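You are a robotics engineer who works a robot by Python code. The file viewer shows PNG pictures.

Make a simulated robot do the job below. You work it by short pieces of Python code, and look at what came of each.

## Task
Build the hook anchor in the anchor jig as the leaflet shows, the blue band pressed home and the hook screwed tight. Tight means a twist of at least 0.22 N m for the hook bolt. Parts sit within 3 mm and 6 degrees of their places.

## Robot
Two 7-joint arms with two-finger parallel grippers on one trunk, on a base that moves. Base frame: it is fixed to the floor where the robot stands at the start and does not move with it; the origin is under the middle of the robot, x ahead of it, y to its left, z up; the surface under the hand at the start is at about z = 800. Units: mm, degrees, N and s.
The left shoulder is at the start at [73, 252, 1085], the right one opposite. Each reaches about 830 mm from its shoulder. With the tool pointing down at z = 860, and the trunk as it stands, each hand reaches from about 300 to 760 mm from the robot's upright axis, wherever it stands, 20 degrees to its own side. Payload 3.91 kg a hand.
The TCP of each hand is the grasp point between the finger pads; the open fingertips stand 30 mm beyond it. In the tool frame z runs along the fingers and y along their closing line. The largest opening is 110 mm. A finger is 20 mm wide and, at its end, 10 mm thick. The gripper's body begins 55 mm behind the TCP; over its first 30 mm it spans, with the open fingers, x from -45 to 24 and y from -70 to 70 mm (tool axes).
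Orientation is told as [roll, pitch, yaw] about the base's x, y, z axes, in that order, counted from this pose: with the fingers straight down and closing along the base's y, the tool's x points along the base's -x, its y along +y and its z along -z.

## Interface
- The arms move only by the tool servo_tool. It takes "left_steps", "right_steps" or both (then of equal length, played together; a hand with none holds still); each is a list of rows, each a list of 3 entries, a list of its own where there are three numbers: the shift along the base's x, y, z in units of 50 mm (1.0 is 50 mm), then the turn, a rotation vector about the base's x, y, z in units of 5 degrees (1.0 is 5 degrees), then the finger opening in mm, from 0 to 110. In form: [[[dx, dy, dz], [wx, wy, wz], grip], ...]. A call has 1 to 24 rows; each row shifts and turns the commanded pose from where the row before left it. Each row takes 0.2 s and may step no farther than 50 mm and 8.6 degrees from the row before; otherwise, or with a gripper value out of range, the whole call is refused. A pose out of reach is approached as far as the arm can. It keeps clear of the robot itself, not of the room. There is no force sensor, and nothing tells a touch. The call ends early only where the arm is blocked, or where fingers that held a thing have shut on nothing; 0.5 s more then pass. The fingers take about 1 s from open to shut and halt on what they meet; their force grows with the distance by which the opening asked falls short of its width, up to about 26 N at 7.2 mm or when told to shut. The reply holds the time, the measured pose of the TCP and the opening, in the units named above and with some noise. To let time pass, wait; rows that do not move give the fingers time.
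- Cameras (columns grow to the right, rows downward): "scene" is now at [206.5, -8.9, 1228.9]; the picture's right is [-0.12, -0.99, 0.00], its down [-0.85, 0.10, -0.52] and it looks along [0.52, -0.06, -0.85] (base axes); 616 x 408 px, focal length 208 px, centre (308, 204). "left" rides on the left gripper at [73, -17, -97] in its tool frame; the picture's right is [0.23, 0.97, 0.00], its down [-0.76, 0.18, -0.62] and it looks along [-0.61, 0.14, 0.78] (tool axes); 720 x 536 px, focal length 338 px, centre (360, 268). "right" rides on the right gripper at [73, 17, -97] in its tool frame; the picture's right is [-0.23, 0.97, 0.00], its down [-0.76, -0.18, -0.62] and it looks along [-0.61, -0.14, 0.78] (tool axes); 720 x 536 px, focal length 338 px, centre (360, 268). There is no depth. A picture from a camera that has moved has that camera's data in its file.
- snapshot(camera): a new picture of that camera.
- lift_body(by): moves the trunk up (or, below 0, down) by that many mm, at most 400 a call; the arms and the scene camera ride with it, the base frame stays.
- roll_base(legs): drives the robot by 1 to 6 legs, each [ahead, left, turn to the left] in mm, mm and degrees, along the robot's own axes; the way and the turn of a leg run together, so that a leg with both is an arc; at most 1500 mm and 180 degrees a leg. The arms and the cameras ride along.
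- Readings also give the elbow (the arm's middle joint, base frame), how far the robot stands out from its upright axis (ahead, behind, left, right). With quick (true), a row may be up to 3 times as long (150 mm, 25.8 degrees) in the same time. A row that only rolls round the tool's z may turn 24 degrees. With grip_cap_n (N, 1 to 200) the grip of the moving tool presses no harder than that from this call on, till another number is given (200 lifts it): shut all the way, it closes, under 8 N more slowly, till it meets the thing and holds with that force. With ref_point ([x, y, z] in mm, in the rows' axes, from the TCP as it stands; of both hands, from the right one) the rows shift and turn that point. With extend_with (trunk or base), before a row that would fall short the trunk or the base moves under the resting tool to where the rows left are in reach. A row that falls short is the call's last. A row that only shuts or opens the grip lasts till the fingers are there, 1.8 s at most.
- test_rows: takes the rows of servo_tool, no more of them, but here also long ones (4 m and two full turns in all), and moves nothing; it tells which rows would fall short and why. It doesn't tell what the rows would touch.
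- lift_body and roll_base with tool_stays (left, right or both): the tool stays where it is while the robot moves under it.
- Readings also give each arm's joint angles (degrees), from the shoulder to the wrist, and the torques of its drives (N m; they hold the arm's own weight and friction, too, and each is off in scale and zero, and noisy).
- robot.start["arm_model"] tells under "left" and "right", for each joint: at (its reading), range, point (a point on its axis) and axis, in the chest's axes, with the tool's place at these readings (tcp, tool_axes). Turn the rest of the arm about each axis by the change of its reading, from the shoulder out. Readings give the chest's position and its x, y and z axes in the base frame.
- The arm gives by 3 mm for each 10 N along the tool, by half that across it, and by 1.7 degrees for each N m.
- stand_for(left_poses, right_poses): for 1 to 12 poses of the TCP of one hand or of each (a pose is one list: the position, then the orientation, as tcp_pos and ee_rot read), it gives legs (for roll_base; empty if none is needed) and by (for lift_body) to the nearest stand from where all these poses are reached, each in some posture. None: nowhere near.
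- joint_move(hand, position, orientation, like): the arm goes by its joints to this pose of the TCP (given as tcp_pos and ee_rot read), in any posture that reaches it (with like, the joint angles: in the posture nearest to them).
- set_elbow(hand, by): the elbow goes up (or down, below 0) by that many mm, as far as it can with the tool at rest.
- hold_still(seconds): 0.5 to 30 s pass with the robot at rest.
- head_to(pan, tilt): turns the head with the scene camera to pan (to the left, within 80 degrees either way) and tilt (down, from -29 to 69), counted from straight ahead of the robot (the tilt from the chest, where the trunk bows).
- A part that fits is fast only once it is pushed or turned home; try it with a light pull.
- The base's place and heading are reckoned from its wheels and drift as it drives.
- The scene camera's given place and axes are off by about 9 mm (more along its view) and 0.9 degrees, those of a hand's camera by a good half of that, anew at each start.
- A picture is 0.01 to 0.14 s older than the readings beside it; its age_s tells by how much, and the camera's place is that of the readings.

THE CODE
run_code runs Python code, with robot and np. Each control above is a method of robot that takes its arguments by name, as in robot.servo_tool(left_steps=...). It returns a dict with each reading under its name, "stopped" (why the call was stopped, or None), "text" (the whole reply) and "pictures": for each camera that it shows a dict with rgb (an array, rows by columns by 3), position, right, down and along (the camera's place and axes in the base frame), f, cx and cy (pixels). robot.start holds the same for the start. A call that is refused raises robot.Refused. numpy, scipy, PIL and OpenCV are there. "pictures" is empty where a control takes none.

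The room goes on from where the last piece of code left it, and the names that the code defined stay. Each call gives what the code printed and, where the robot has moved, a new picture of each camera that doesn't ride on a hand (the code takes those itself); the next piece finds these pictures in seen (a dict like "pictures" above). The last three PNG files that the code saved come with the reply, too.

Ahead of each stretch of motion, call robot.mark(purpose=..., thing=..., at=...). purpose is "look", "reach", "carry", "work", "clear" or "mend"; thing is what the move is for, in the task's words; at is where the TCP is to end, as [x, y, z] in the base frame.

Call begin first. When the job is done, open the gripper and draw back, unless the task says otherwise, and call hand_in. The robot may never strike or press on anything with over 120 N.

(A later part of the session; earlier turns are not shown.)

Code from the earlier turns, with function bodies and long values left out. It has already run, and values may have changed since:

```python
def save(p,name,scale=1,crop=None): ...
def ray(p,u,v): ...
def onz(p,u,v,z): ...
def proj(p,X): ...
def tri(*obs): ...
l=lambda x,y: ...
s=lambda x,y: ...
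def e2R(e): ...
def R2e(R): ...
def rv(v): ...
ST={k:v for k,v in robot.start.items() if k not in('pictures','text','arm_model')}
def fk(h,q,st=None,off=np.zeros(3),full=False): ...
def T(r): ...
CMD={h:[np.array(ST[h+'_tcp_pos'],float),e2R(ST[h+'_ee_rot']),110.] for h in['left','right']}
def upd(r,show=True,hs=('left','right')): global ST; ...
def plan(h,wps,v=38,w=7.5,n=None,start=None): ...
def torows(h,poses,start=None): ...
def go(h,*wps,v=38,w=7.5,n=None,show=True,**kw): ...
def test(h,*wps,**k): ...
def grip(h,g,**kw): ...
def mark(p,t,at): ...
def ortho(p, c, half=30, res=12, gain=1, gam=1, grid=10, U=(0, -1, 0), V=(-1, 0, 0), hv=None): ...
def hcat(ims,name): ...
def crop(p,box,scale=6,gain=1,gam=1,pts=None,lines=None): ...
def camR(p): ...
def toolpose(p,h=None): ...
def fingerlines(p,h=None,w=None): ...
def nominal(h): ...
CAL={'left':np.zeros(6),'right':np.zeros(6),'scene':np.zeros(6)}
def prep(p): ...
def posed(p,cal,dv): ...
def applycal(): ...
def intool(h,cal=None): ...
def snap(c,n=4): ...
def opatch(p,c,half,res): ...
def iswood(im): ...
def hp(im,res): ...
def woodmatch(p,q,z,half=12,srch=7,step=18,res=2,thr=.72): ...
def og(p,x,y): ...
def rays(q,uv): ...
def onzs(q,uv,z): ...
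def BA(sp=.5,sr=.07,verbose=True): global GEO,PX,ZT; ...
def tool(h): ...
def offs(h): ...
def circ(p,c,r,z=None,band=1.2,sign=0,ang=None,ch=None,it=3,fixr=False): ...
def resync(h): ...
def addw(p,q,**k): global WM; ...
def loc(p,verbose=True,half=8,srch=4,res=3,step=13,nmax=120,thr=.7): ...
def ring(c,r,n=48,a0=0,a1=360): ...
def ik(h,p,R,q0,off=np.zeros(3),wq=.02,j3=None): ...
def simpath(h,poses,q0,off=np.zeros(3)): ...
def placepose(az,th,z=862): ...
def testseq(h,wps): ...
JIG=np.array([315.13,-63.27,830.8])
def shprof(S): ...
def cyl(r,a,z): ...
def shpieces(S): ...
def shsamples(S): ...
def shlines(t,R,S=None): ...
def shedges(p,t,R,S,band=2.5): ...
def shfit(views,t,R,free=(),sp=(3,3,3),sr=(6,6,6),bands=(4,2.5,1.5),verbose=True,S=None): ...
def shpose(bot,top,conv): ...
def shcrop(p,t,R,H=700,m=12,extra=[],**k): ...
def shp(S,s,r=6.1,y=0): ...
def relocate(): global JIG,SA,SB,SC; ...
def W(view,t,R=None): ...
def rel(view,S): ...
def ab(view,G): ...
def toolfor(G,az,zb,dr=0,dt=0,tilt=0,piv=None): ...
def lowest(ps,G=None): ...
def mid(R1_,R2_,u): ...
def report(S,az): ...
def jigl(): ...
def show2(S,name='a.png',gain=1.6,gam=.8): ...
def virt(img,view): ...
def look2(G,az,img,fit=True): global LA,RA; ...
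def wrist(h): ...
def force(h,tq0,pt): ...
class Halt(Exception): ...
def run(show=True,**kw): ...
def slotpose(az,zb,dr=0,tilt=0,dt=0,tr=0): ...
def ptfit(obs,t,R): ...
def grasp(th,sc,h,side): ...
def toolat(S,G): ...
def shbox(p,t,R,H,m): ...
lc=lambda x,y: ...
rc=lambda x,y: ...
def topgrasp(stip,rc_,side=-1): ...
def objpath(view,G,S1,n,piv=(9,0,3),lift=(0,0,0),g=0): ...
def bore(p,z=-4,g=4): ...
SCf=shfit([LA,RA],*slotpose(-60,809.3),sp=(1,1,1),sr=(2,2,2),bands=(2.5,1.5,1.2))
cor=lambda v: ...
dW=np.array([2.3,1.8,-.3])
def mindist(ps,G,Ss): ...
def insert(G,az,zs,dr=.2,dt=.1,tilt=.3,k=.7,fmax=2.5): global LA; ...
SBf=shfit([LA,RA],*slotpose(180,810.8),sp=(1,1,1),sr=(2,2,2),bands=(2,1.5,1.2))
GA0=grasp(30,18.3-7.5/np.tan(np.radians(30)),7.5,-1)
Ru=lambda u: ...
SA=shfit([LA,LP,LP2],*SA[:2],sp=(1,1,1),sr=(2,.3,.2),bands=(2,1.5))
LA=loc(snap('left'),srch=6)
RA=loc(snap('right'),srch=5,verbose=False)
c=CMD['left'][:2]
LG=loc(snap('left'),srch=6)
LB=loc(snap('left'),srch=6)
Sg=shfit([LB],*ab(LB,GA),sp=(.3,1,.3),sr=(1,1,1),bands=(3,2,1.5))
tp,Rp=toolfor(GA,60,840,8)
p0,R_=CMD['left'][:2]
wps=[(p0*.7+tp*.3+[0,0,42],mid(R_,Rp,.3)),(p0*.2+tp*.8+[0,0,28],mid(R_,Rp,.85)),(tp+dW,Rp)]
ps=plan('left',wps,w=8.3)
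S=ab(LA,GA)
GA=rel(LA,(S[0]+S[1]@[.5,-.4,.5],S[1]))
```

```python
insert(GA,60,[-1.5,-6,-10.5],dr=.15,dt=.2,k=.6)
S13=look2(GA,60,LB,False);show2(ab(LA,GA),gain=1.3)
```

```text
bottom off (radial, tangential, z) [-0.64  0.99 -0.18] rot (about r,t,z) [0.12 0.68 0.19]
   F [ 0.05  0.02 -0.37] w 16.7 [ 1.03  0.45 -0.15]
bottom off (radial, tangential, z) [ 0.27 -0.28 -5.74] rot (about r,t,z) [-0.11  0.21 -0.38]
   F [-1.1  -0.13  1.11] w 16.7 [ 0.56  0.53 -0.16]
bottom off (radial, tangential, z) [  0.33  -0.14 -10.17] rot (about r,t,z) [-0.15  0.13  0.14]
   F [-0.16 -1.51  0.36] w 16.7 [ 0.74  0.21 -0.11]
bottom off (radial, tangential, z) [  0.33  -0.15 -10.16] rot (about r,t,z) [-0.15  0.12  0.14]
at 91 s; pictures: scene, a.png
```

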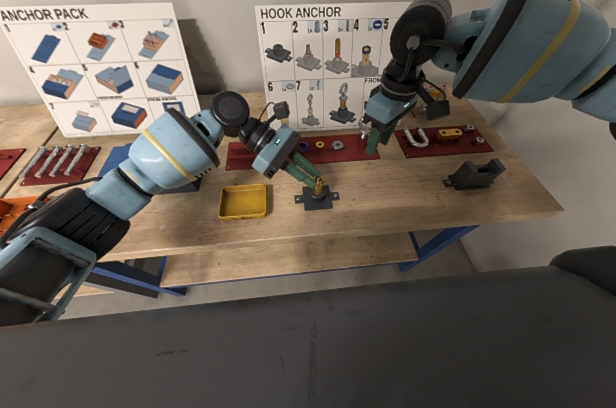

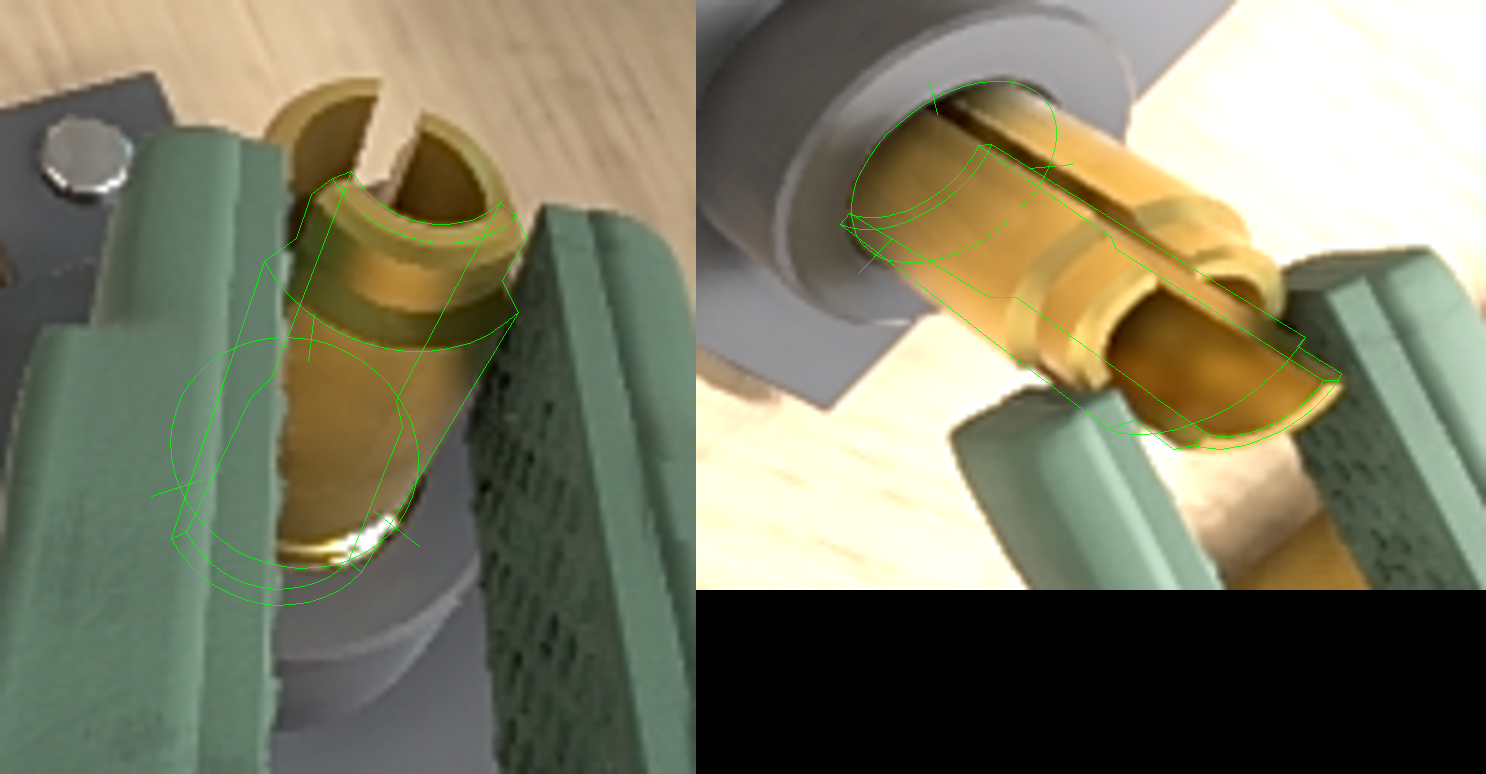

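```python
mark('clear','brass shell',CMD['left'][0])
grip('left',36)
LA=loc(snap('left'),srch=6,verbose=False);RA=loc(snap('right'),srch=5,verbose=False)
show2(slotpose(60,811),gain=1.3)
```

```text
t 91.6 stopped None chest [-111.5, 0.5, 1096.5]
left [332.0, -37.5, 882.5] [-0.9, 59.4, 59.3] w 35.5 | cmd [332.48 -35.57 882.64] [-0.18 59.38 60.03] 
   q [94.1, 17.9, -65.4, 76.9, 117.0, -75.9, 108.1] tq [21.3, -0.57, 7.8, 3.06, 0.86, 0.31, -0.06]
at 92 s; pictures: scene, a.png
```

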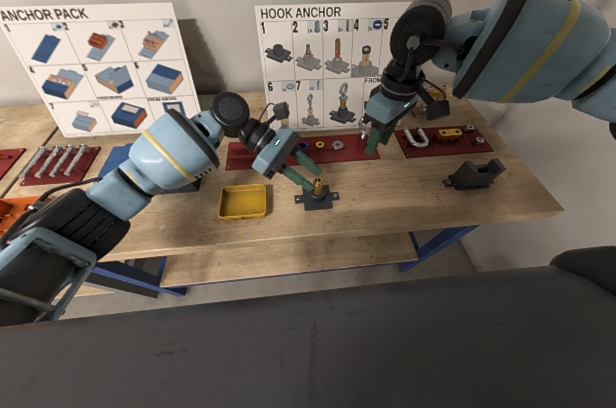

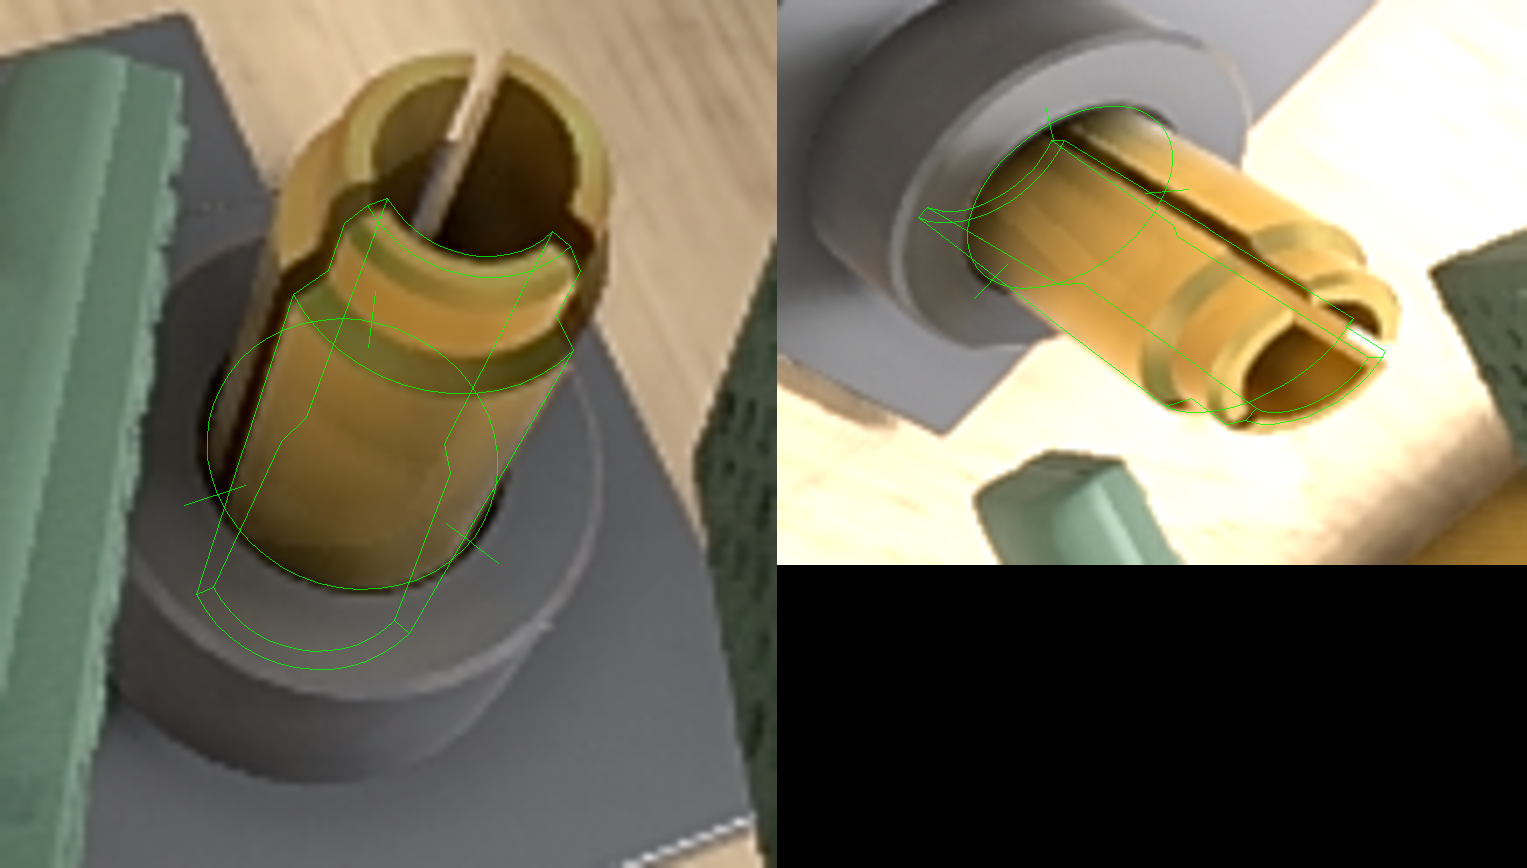

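```python
p0,R_=CMD['left'][:2]
pl=plan('left',[(p0-R_[:,2]*30,R_,38),([359,94,930],[0,65,75],45)])
BAND=PX['blue'].copy();print(BAND,PX['yellow'],PX['washer'])
Rb=e2R([0,0,30]);tb=np.array([BAND[0],BAND[1],815.0+31])
pr=plan('right',[([450,-90,905],Rb,40),(*W(RA,tb+[0,0,20],Rb),40)],v=30);pr=[(*CMD['right'],)]*2+pr
mark('reach','blue band',tb)
run(left=pl,right=pr)
RA=loc(snap('right'),srch=6);LA=loc(snap('left'),srch=6)
cb=circ(RA,BAND,14,band=1,sign=-1,ch=[-1,0,1],ang=np.r_[-60:100:5]);print(cb,circ(RA,BAND,11.6,band=.8,sign=1,ch=[-1,0,1],ang=np.r_[130:260:5]))
crop(RA,(250,100,480,280),5,gain=1.3,lines=fingerlines(RA)+[ring(BAND,14),ring(BAND-[0,0,8],14)]).save('a.png');save(LA,'l.png',1.5)
```

```text
[485.58 -43.19 821.53] [485.46 -92.87 821.62] [ 485.47 -145.82  815.71]
t 94.5 stopped None chest [-112.2, -2.2, 1095.1]
left [357.6, 91.1, 930.1] [-0.6, 65.1, 74.2] w 45.3 | cmd [359.  94. 930.] [-0. 65. 75.] 
   q [90.8, 37.3, -56.3, 87.4, 124.3, -73.1, 112.2] tq [19.32, 2.79, 8.45, 2.5, 0.9, 0.43, -0.1]
right [488.2, -45.9, 867.6] [0.1, 0.2, 30.3] w 40.8 | cmd [486.25 -44.   868.27] [-0.07  0.03 30.22] 
   q [119.6, 0.0, -93.8, 41.0, -87.9, 86.7, -169.2] tq [23.03, 0.51, 5.59, -0.36, -0.09, 0.02, 0.0]
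loc n 13 dv [-1.84  0.4  -0.12  0.03  0.02  0.  ] res px 0.36 tool [486.05 -44.68 868.25] [ 0.14  0.07 30.04]
loc n 228 dv [-2.08 -0.92 -0.65  0.07  0.04 -0.11] res px 0.08 tool [357.64  91.88 930.42] [-0.31 65.04 74.45]
(array([485.47, -43.22, 821.53]), np.float64(14.063159499530476), 0.04482313668711946) (array([485.04, -43.19, 821.53]), np.float64(11.38053217698237), 0.03443094846340067)
at 95 s; pictures: scene, a.png, l.png
```

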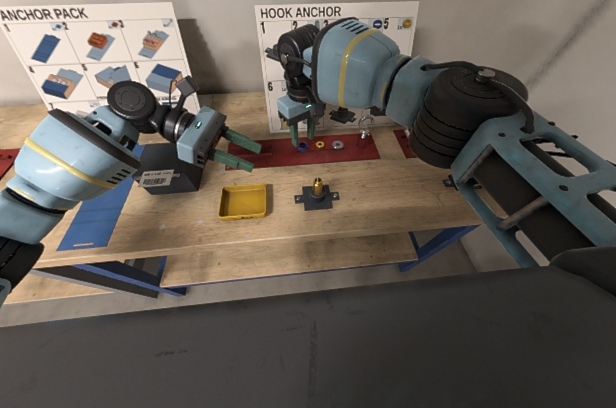

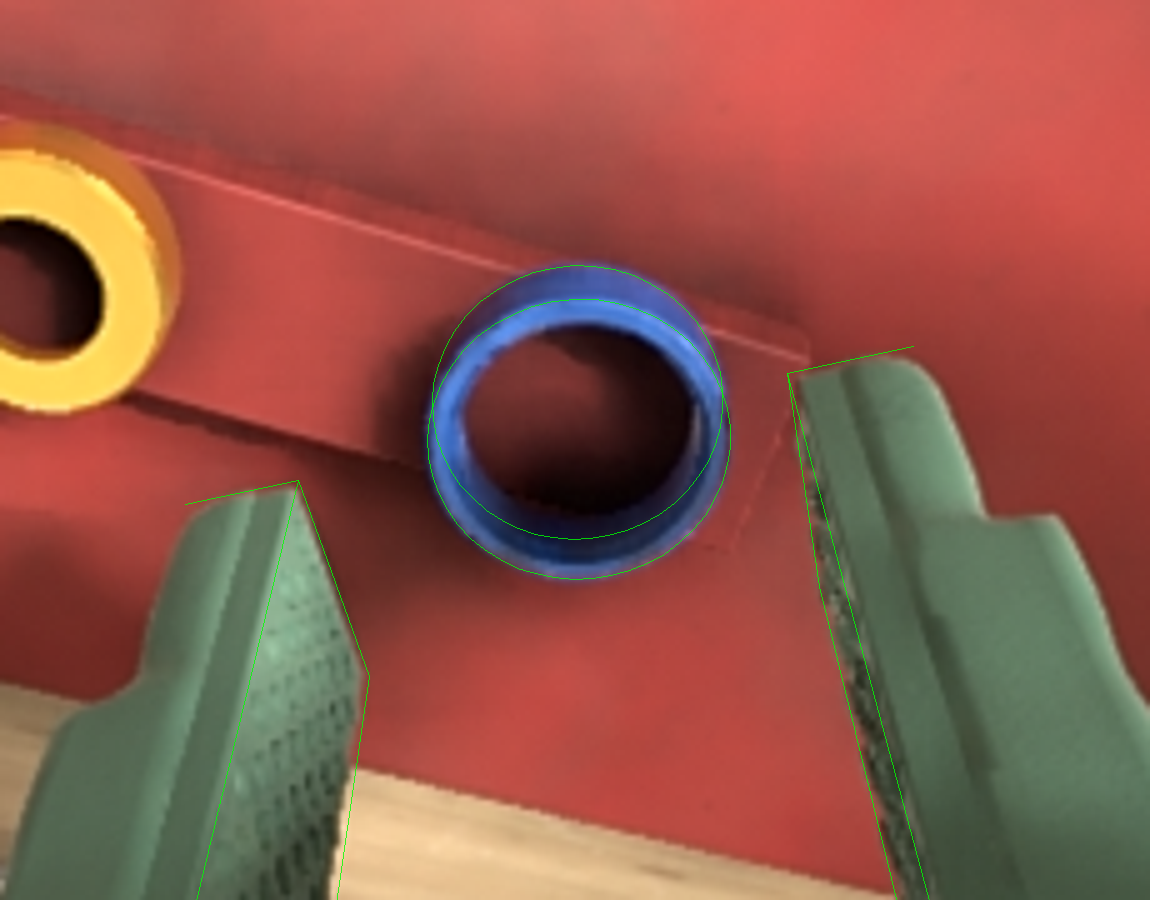

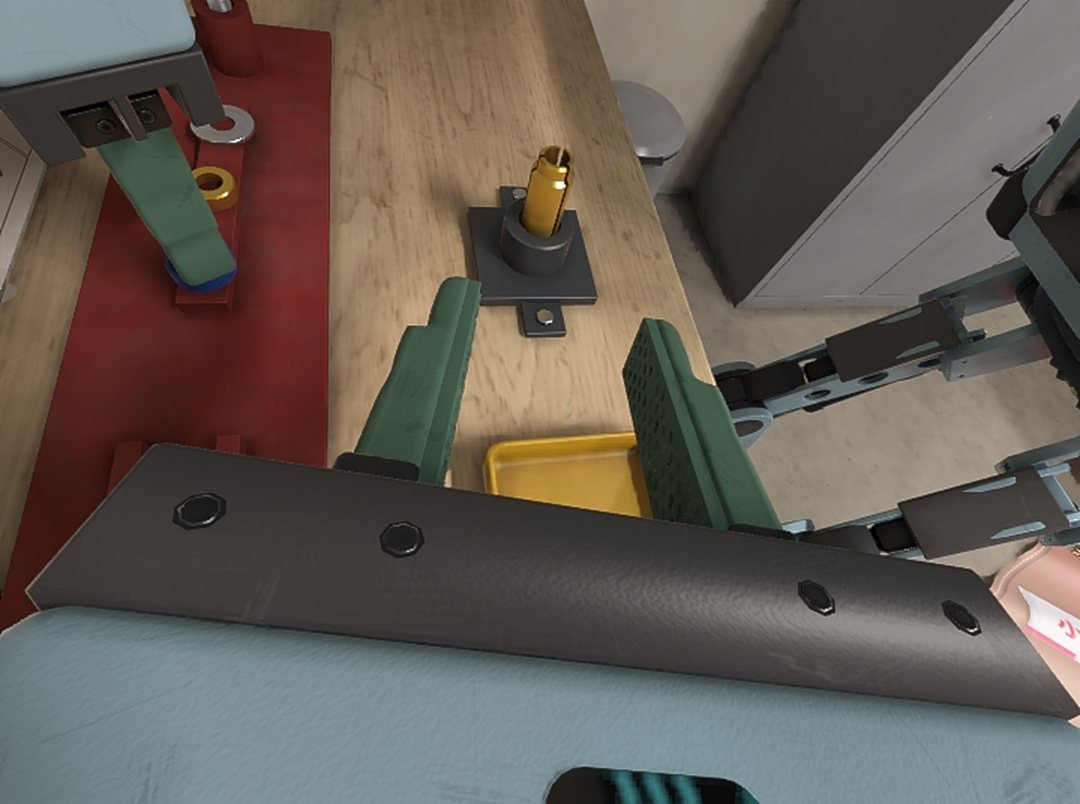

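```python
def locring(p,c,r,**k):
    """shift a view so that a ring of known place fits"""
    x=circ(p,c,r,**k);p['dv'][:2]+=(np.array(c)-x[0])[:2];p.update(posed(p,CAL[p['cam']],p['dv']));print('ring shift',(np.array(c)-x[0])[:2],'r %.2f'%x[1],'tool',p['tool'][0]);return p
BAND[:2]=cb[0][:2];tb=np.array([*BAND[:2],845.3])
go('right',(*W(RA,tb,Rb),36),n=4,show=False)
RA=loc(snap('right'),srch=6);kb=dict(band=1.5,sign=-1,ch=[-1,0,1],ang=np.r_[-30:90:5]);locring(RA,BAND,14.06,fixr=True,**kb)
c=W(RA,tb) if np.linalg.norm(RA['tool'][0]-tb)>1 else CMD['right'][:2];c=(CMD['right'][0]*.4+c[0]*.6,c[1])
run(right=[(*c,36),(*c,0),(*c,0),(*c,0)],grip_cap_n=12)
RG=loc(snap('right'),srch=6);x=circ(RG,BAND,14.06,fixr=True,**kb)[0];t,R=RG['tool'];BT=R.T@(x-t);print('band top in tool',BT)
mark('carry','blue band',[*JIG[:2],864])
go('right',(c[0]+[0,0,5],),(c[0]+[-2,0,18],),n=4)
RB=loc(snap('right'),srch=6)
hcat([crop(RG,(290,140,440,270),5,gain=1.3),crop(RB,(290,140,440,270),5,gain=1.3)],'a.png')
```

```text
loc n 9 dv [-1.83  0.5  -0.48  0.1   0.04 -0.01] res px 0.29 tool [485.24 -42.28 844.35] [ 0.07  0.04 30.1 ]
ring shift [0.26 0.12] r 14.06 tool [485.49 -42.16 844.35]
t 97.1 stopped None chest [-112.1, -2.2, 1095.1]
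right [487.4, -42.7, 844.2] [-0.1, -0.2, 30.1] w 27.3 | cmd [485.67 -43.18 845.89] [-0.21 -0.05 30.18] 
   q [117.6, -0.1, -94.6, 41.2, -88.9, 84.4, -168.8] tq [22.63, -0.74, 5.86, -0.38, -0.01, 0.1, -0.05]
loc n 7 dv [-1.33  0.13  0.73  0.04  0.03  0.  ] res px 0.39 tool [484.81 -42.74 844.69] [-0.24 -0.3  30.08]
band top in tool [-0.17 -0.13 23.16]
t 98.4 stopped None chest [-112.0, -2.2, 1095.1]
right [485.8, -42.9, 863.4] [-0.1, -0.2, 30.1] w 27.3 | cmd [483.67 -43.18 863.89] [-0.21 -0.05 30.18] 
   q [119.4, 0.9, -94.0, 43.4, -88.4, 86.0, -167.7] tq [23.21, 0.36, 6.33, -0.23, 0.03, 0.17, -0.02]
loc n 16 dv [-1.96  0.95  0.41  0.07  0.02  0.06] res px 0.44 tool [482.94 -42.84 863.74] [-0.2  -0.29 30.03]
at 98 s; pictures: scene, a.png
```

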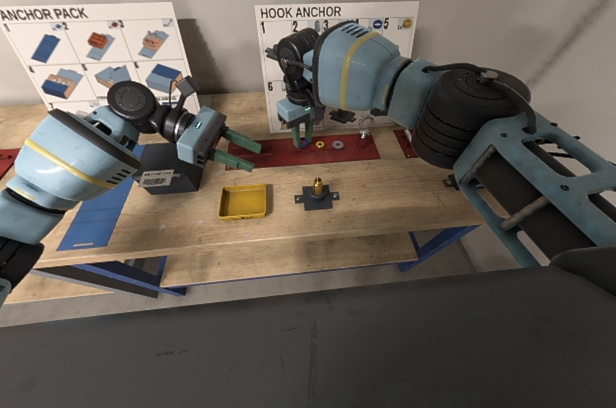

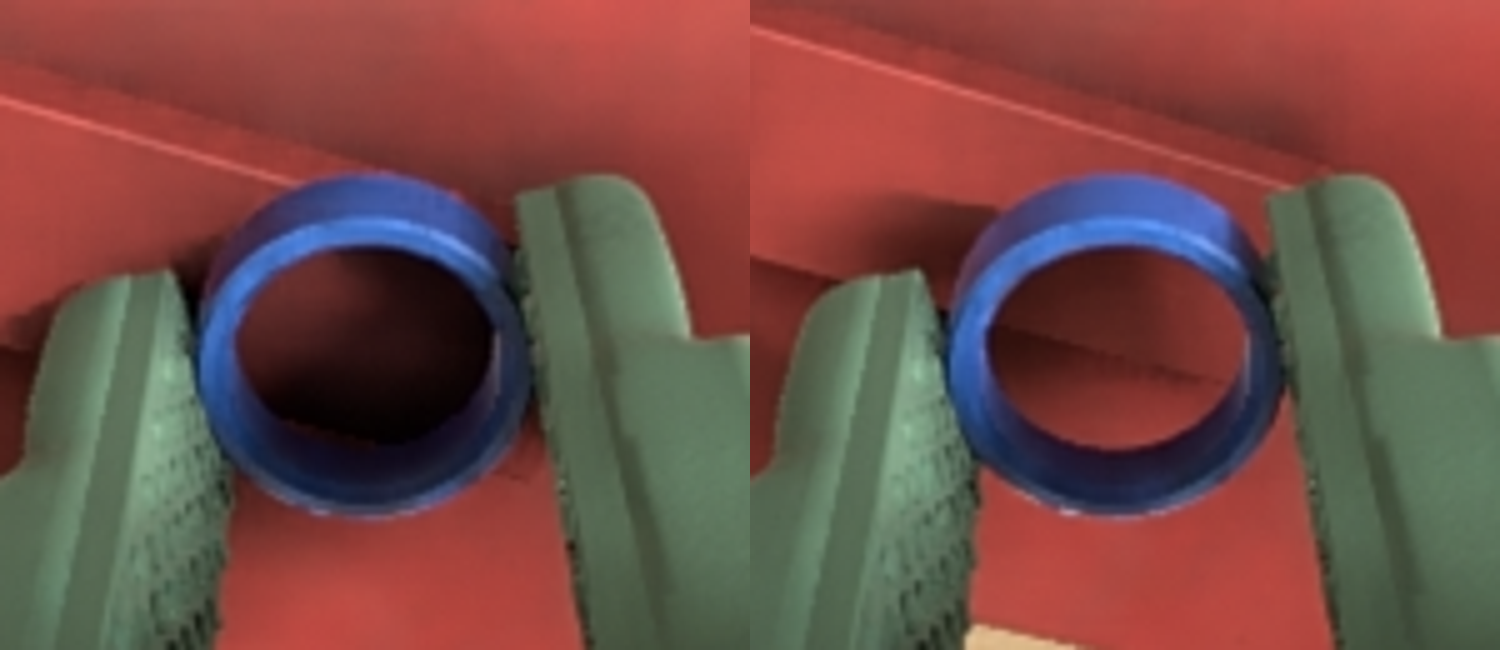

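```python
def over(view,T,z,R): return W(view,np.array([*JIG[:2],z])-R@T,R)
c=over(RB,BT,886.5,Rb)
go('right',([455,-46,900],),(c[0]+[35,3,12],),c,v=30)
RA=loc(snap('right'),srch=6);LA=loc(snap('left'),srch=6,verbose=False)
def held(view,T): t,R=view['tool'];return t+R@T
x=held(RA,BT);print('band top - jig',x-JIG)
def showr(x,r,h,name='a.png',gain=1.3,ex=[]):
    ims=[]
    for p,sc,m in((RA,6,62),(LA,9,42)):
        u,v=proj(p,x-[0,0,8]).round().astype(int);ims.append(crop(p,(int(u-m),int(v-m),int(u+m),int(v+m)),sc,gain=gain,gam=.85,lines=[ring(x,r),ring(x-[0,0,h],r)]+ex))
    hcat(ims,name)
showr(x,14.06,8.2,ex=[ring([*JIG[:2],872.9],7.5),ring([*JIG[:2],864],10.9)])
```

```text
t 100.4 stopped None chest [-112.2, -2.2, 1095.4]
right [316.5, -65.1, 911.2] [0.1, 0.1, 30.1] w 27.3 | cmd [316.26 -63.11 909.81] [-0.    0.24 30.14] 
   q [125.3, 23.4, -92.6, 100.8, -85.9, 88.3, -132.8] tq [18.04, -0.46, 9.01, -0.9, 0.07, 0.12, -0.08]
loc n 150 dv [-0.32  0.75 -0.87 -0.06 -0.01 -0.02] res px 0.15 tool [316.01 -63.66 911.25] [ 0.21  0.1  29.95]
band top - jig [ 0.4  -0.84 57.28]
at 100 s; pictures: scene, a.png
```

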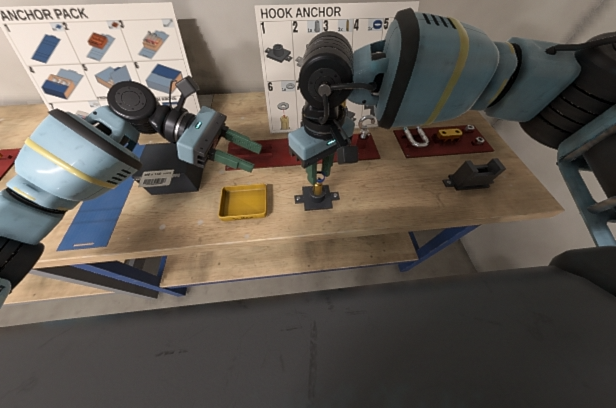

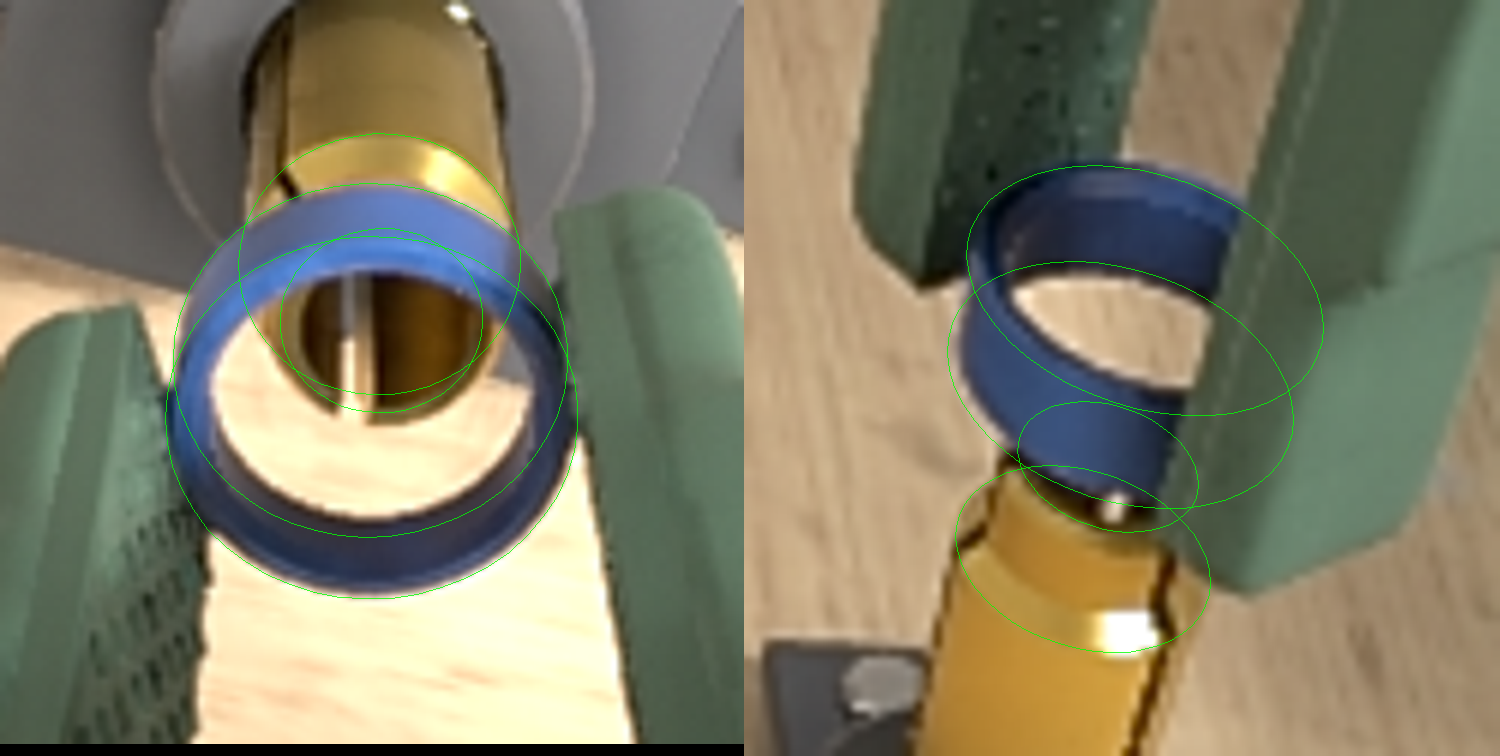

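```python
BT=BT+RA['tool'][1].T@[-.4,0,.3]
def down(T,h,zs,R,n=4,k=.6,lag=2.2,**kw):
    global RA
    tq0=np.array(ST['right_joint torques'])
    for z in zs:
        c=over(RA,T,z+h,R);p=c[0].copy();p[:2]=CMD['right'][0][:2]+k*(p[:2]-CMD['right'][0][:2])
        go('right',(p,mid(CMD['right'][1],c[1],k)),n=n,show=False,**kw)
        RA=loc(snap('right',3),srch=6,verbose=False);x=held(RA,T)-[*JIG[:2],h];F=force('right',tq0,held(RA,T))
        print('bottom',x,'rot',R2e(RA['tool'][1]),'F',F,'w',ST['right_gripper_width'],ST['right_joint torques'])
        if x[2]-z>lag: print('lag');break
down(BT,8.2,[867,856,843],Rb,n=5,grip_cap_n=20)
LA=loc(snap('left'),srch=6,verbose=False);showr(held(RA,BT),14.06,8.2)
```

```text
bottom [  0.15   0.2  864.12] rot [ 0.19  0.17 29.95] F [-0.57 -0.29 -0.03] w 27.1 [18.48, 0.49, 8.98, -0.24, -0.05, 0.01, -0.04]
bottom [  0.38   0.23 857.26] rot [-0.21  0.13 29.92] F [-0.41 -0.47 -0.22] w 27.1 [18.26, -0.41, 9.21, -0.77, 0.0, 0.0, -0.07]
bottom [  0.27   0.43 841.63] rot [-0.2   0.13 29.93] F [-0.57 -0.28 -0.38] w 27.1 [18.62, -0.26, 9.11, -0.37, -0.06, 0.03, -0.03]
at 104 s; pictures: scene, a.png
```

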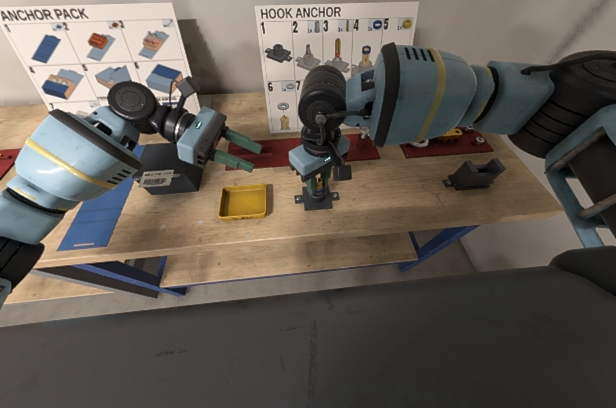

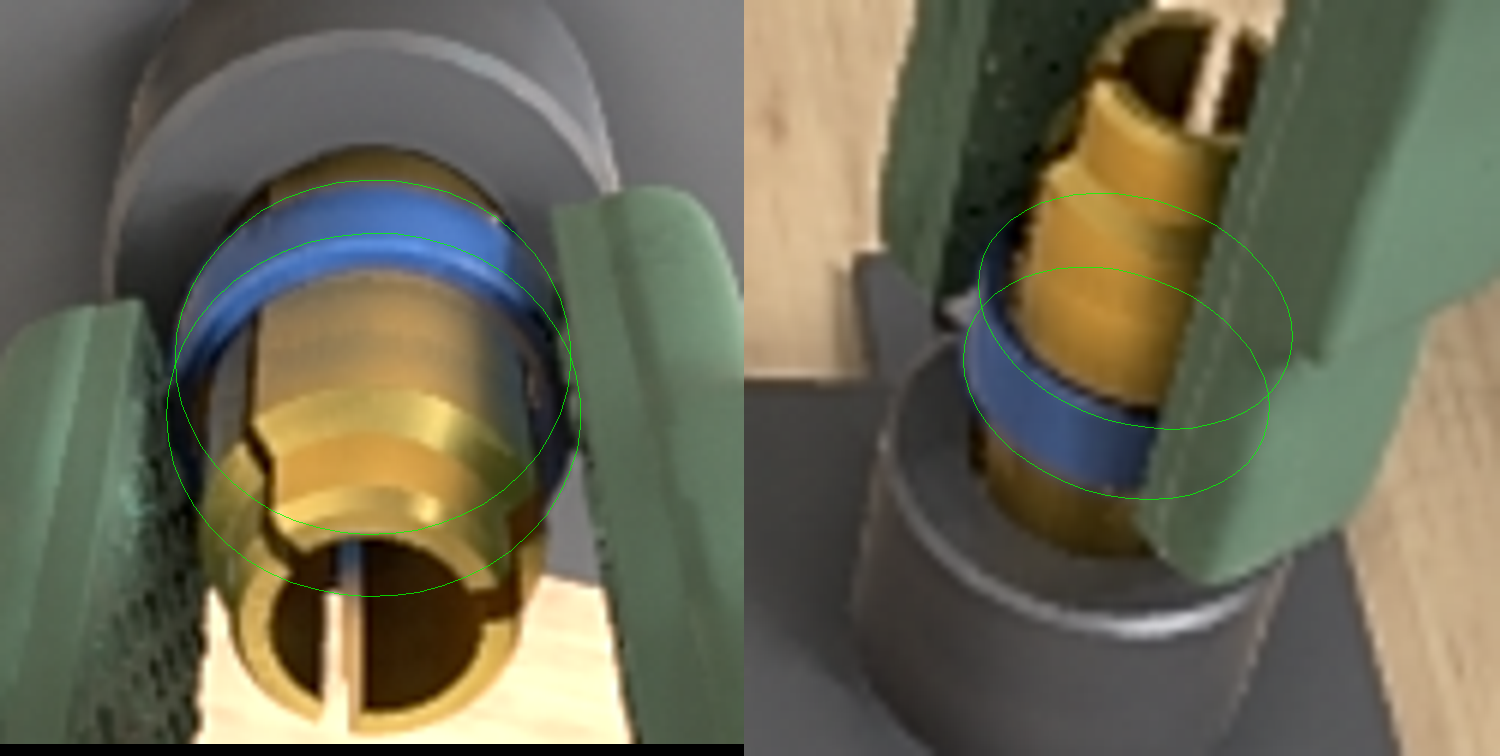

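```python
mark('work','blue band',[*JIG[:2],862])
tq0=np.array(ST['right_joint torques']);z0=held(RA,BT)[2]-8.2;c0=CMD['right'][0].copy()
def bandpix(v):
    x=held(v,BT);q=circ(v,x,14.06,band=1.5,sign=-1,ch=[-1,0,1],ang=np.r_[170:250:4],fixr=True);return q[0]-x
def step(dz,n=3,**kw):
    global RA
    go('right',(CMD['right'][0]+[0,0,dz],),n=n,show=False,**kw)
    RA=loc(snap('right',3),srch=6,verbose=False);x=held(RA,BT)-[*JIG[:2],8.2];zc_=z0+CMD['right'][0][2]-c0[2]
    print('cmd %.1f'%zc_,'bottom',x,'lag %.1f'%(x[2]-zc_),'F',force('right',tq0,held(RA,BT)),'w',ST['right_gripper_width']);return x[2]-zc_
step(-6,grip_cap_n=26);step(-4);step(-3)
LA=loc(snap('left'),srch=6,verbose=False);showr(held(RA,BT),14.06,8.2)
```

```text
cmd 835.6 bottom [  0.41   1.64 836.27] lag 0.6 F [-0.14 -0.33  1.32] w 27.2
cmd 831.6 bottom [ -0.18   0.64 832.92] lag 1.3 F [ 1.48 -0.24  0.41] w 27.2
cmd 828.6 bottom [ -0.37   0.36 832.21] lag 3.6 F [-0.08 -1.12  7.86] w 27.2
at 107 s; pictures: scene, a.png
```

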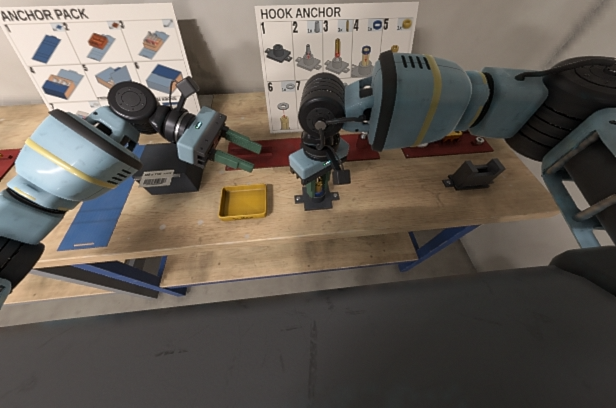

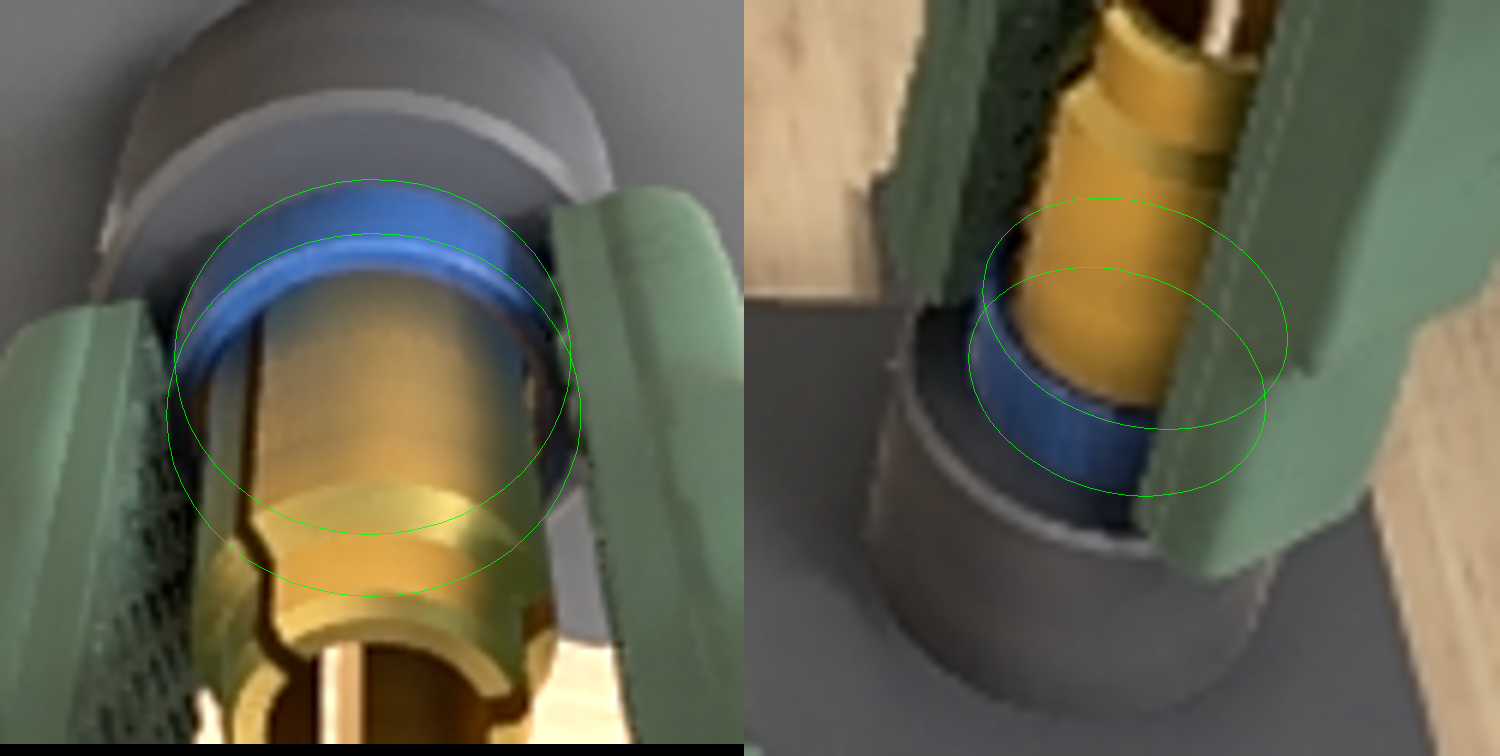

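```python
step(-3);step(-3)
LA=loc(snap('left'),srch=6,verbose=False);showr(held(RA,BT),14.06,8.2);print(RA['tool'][0])
```

```text
cmd 825.6 bottom [ -0.36   0.31 832.3 ] lag 6.7 F [ 0.08 -1.62 10.94] w 27.2
cmd 822.6 bottom [ -0.28   0.31 832.23] lag 9.6 F [-1.42 -3.24 20.64] w 26.8
[315.61 -62.42 863.29]
at 108 s; pictures: scene, a.png
```

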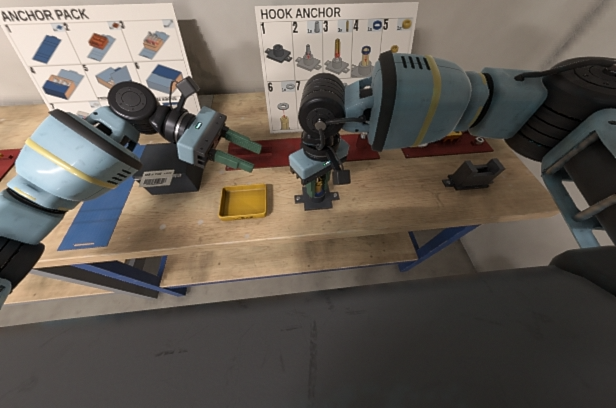

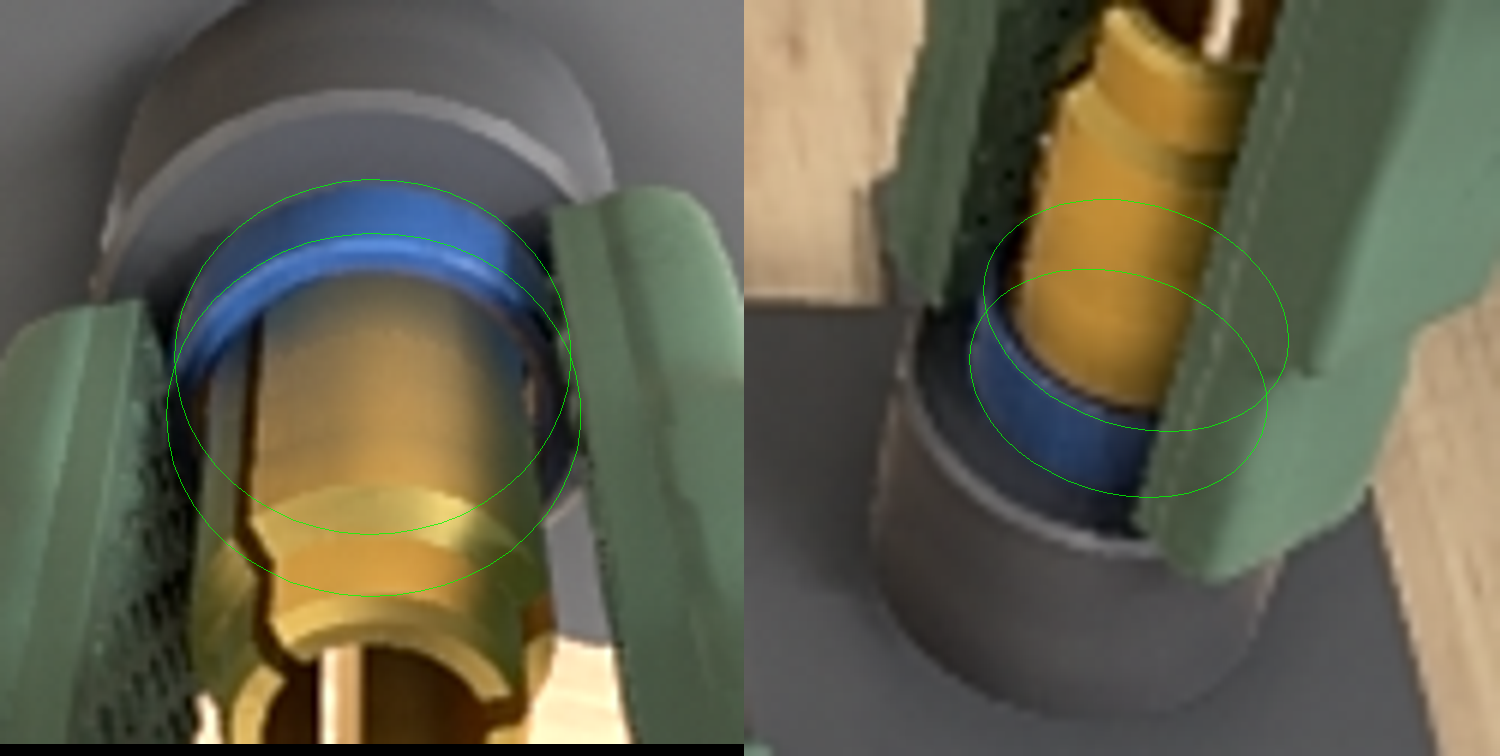

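```python
RPr,LPr=RA,LA
step(12.6,n=5)
LA=loc(snap('left'),srch=6,verbose=False);showr(held(RA,BT),14.06,8.2);print(RA['tool'][0],ST['right_joint torques'])
hcat([crop(p,(325,85,405,190),8,gain=1.4,gam=.85) for p in(LPr,LA)],'b.png')
```

```text
cmd 835.2 bottom [ -0.17   0.38 834.65] lag -0.6 F [ 0.72  0.52 -1.95] w 27.1
[315.75 -62.31 865.7 ] [19.4, 0.55, 9.49, -0.13, 0.08, 0.15, -0.05]
at 110 s; pictures: scene, a.png, b.png
```

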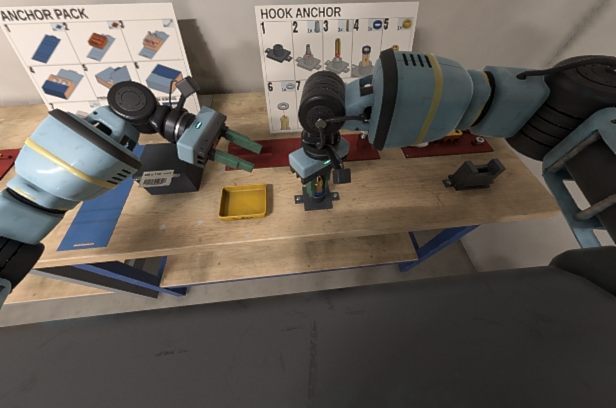

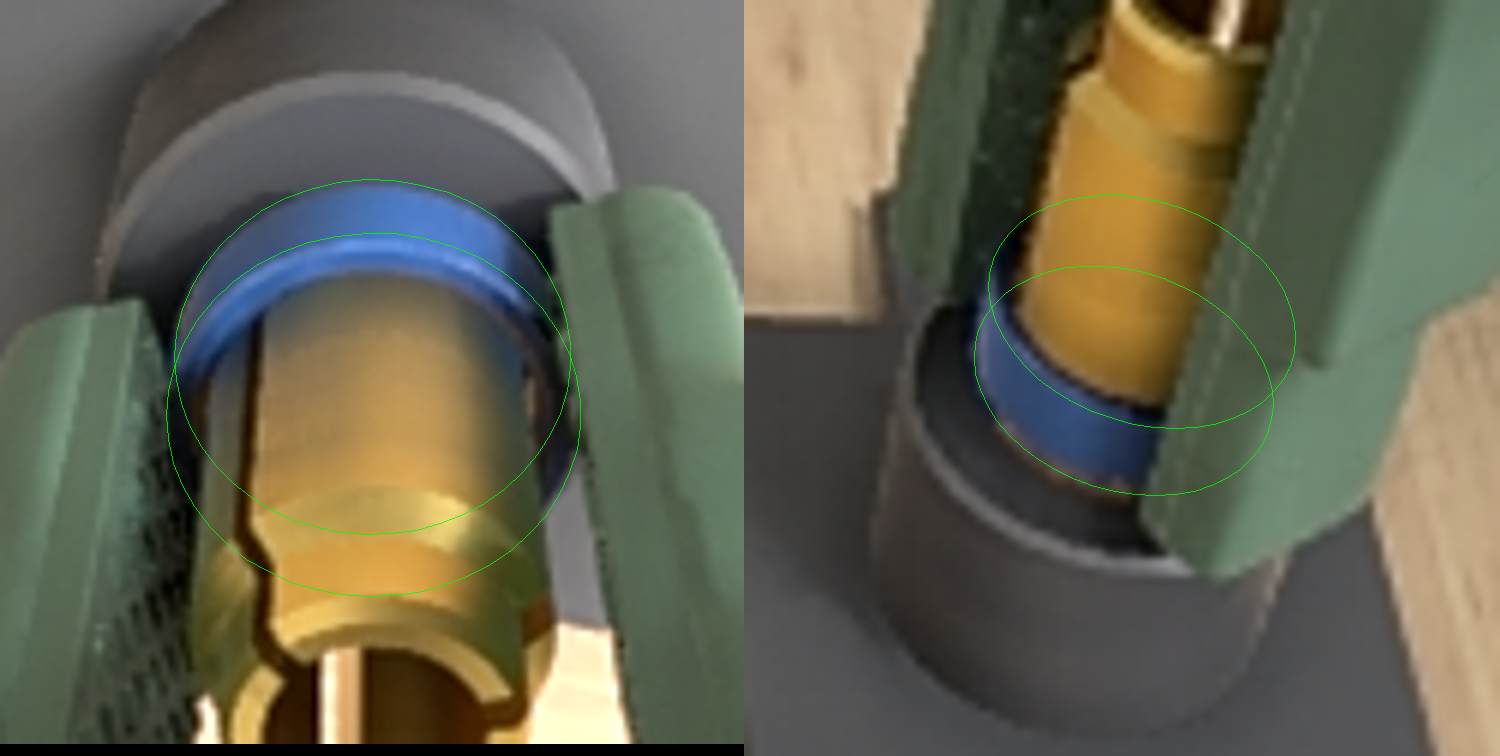

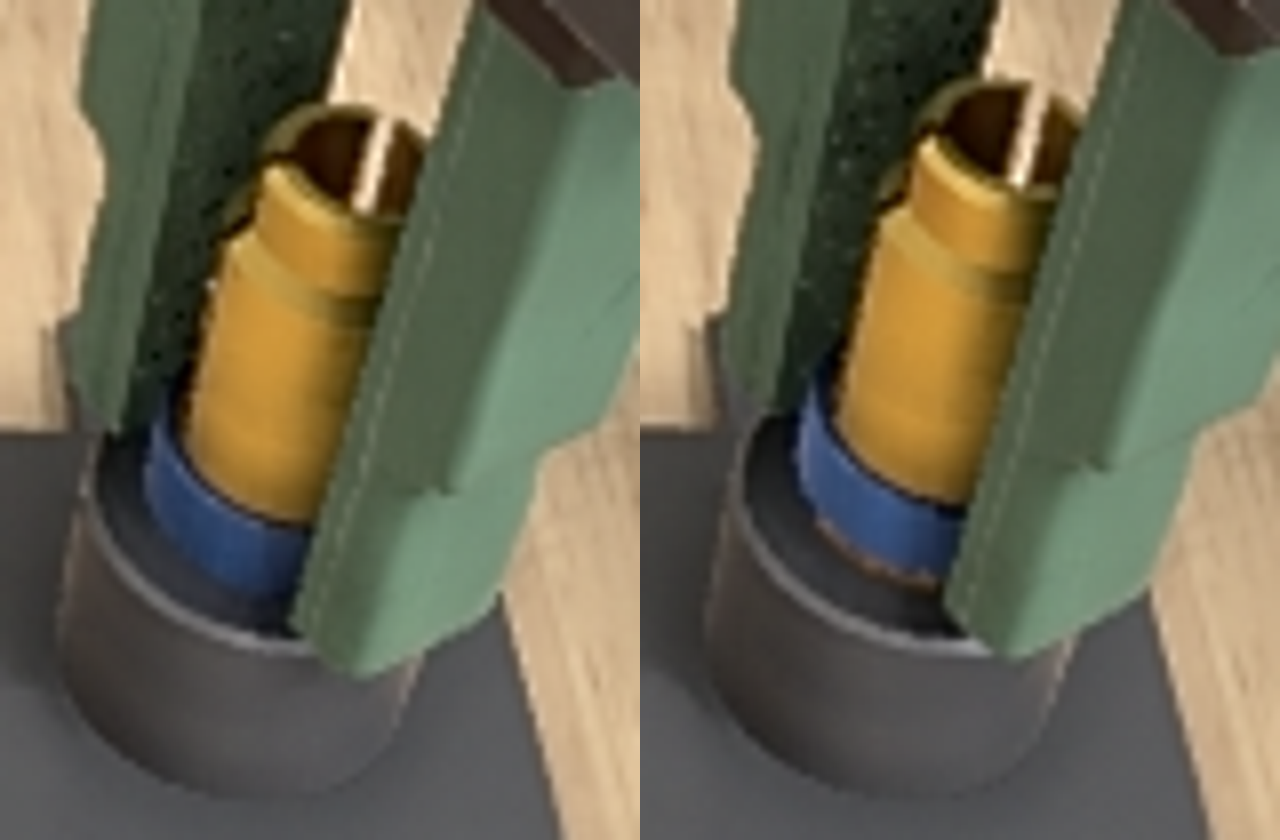

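```python
step(-5.5)
mark('clear','blue band',CMD['right'][0]+[0,0,55])
p0,R_=CMD['right'][:2]
run(right=[(p0+[0,0,2],R_,0),(p0+[0,0,2],R_,40)],show=False)
FER=PX['yellow'].copy();Rf=e2R([0,0,20]);tf=np.array([*FER[:2],845.])
go('right',(p0+[0,0,56],R_,40),n=3,show=False)
RA=loc(snap('right'),srch=6,verbose=False);LA=loc(snap('left'),srch=6,verbose=False)
showr(np.array([*JIG[:2],872.9]),7.5,0,'b.png',ex=[ring([*JIG[:2],864],10.9),ring([*JIG[:2],840.4],14.06)]);RJ,LJ=RA,LA
mark('reach','yellow ferrule',tf)
go('right',([440,-88,900],Rf,36),(*W(RA,tf+[0,0,18],Rf),34))
RA=loc(snap('right'),srch=6)
kf=dict(band=1.3,sign=-1,ch=[0,1,0],ang=np.r_[-70:100:5])
print(circ(RA,FER,11.5,**kf),circ(RA,FER,6.4,band=1,sign=1,ch=[0,1,0]))
crop(RA,(250,100,480,280),4,gain=1.1,lines=fingerlines(RA)+[ring(FER,11.5),ring(FER-[0,0,8.3],11.5)]).save('a.png')
```

```text
cmd 829.7 bottom [ -0.03   0.48 832.07] lag 2.3 F [-0.43 -1.39  5.41] w 27.1
t 113.6 stopped None chest [-112.2, -1.8, 1095.1]
right [487.4, -92.4, 862.6] [0.0, 0.1, 20.4] w 34.0 | cmd [486.42 -91.88 863.42] [ 0.14  0.   20.34] 
   q [119.9, 8.2, -95.0, 49.5, -87.4, 85.5, -159.2] tq [23.43, 0.56, 6.36, -0.43, -0.08, 0.0, -0.01]
loc n 11 dv [-1.54  1.97  0.01  0.03  0.01  0.02] res px 0.30 tool [486.11 -91.29 862.96] [-0.17  0.16 20.28]
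(array([485.19, -93.15, 821.62]), np.float64(11.187764905500963), 0.051184753539534) (array([485.21, -93.12, 821.62]), np.float64(6.372632956624435), 0.03845739768594214)
at 114 s; pictures: scene, b.png, a.png
```

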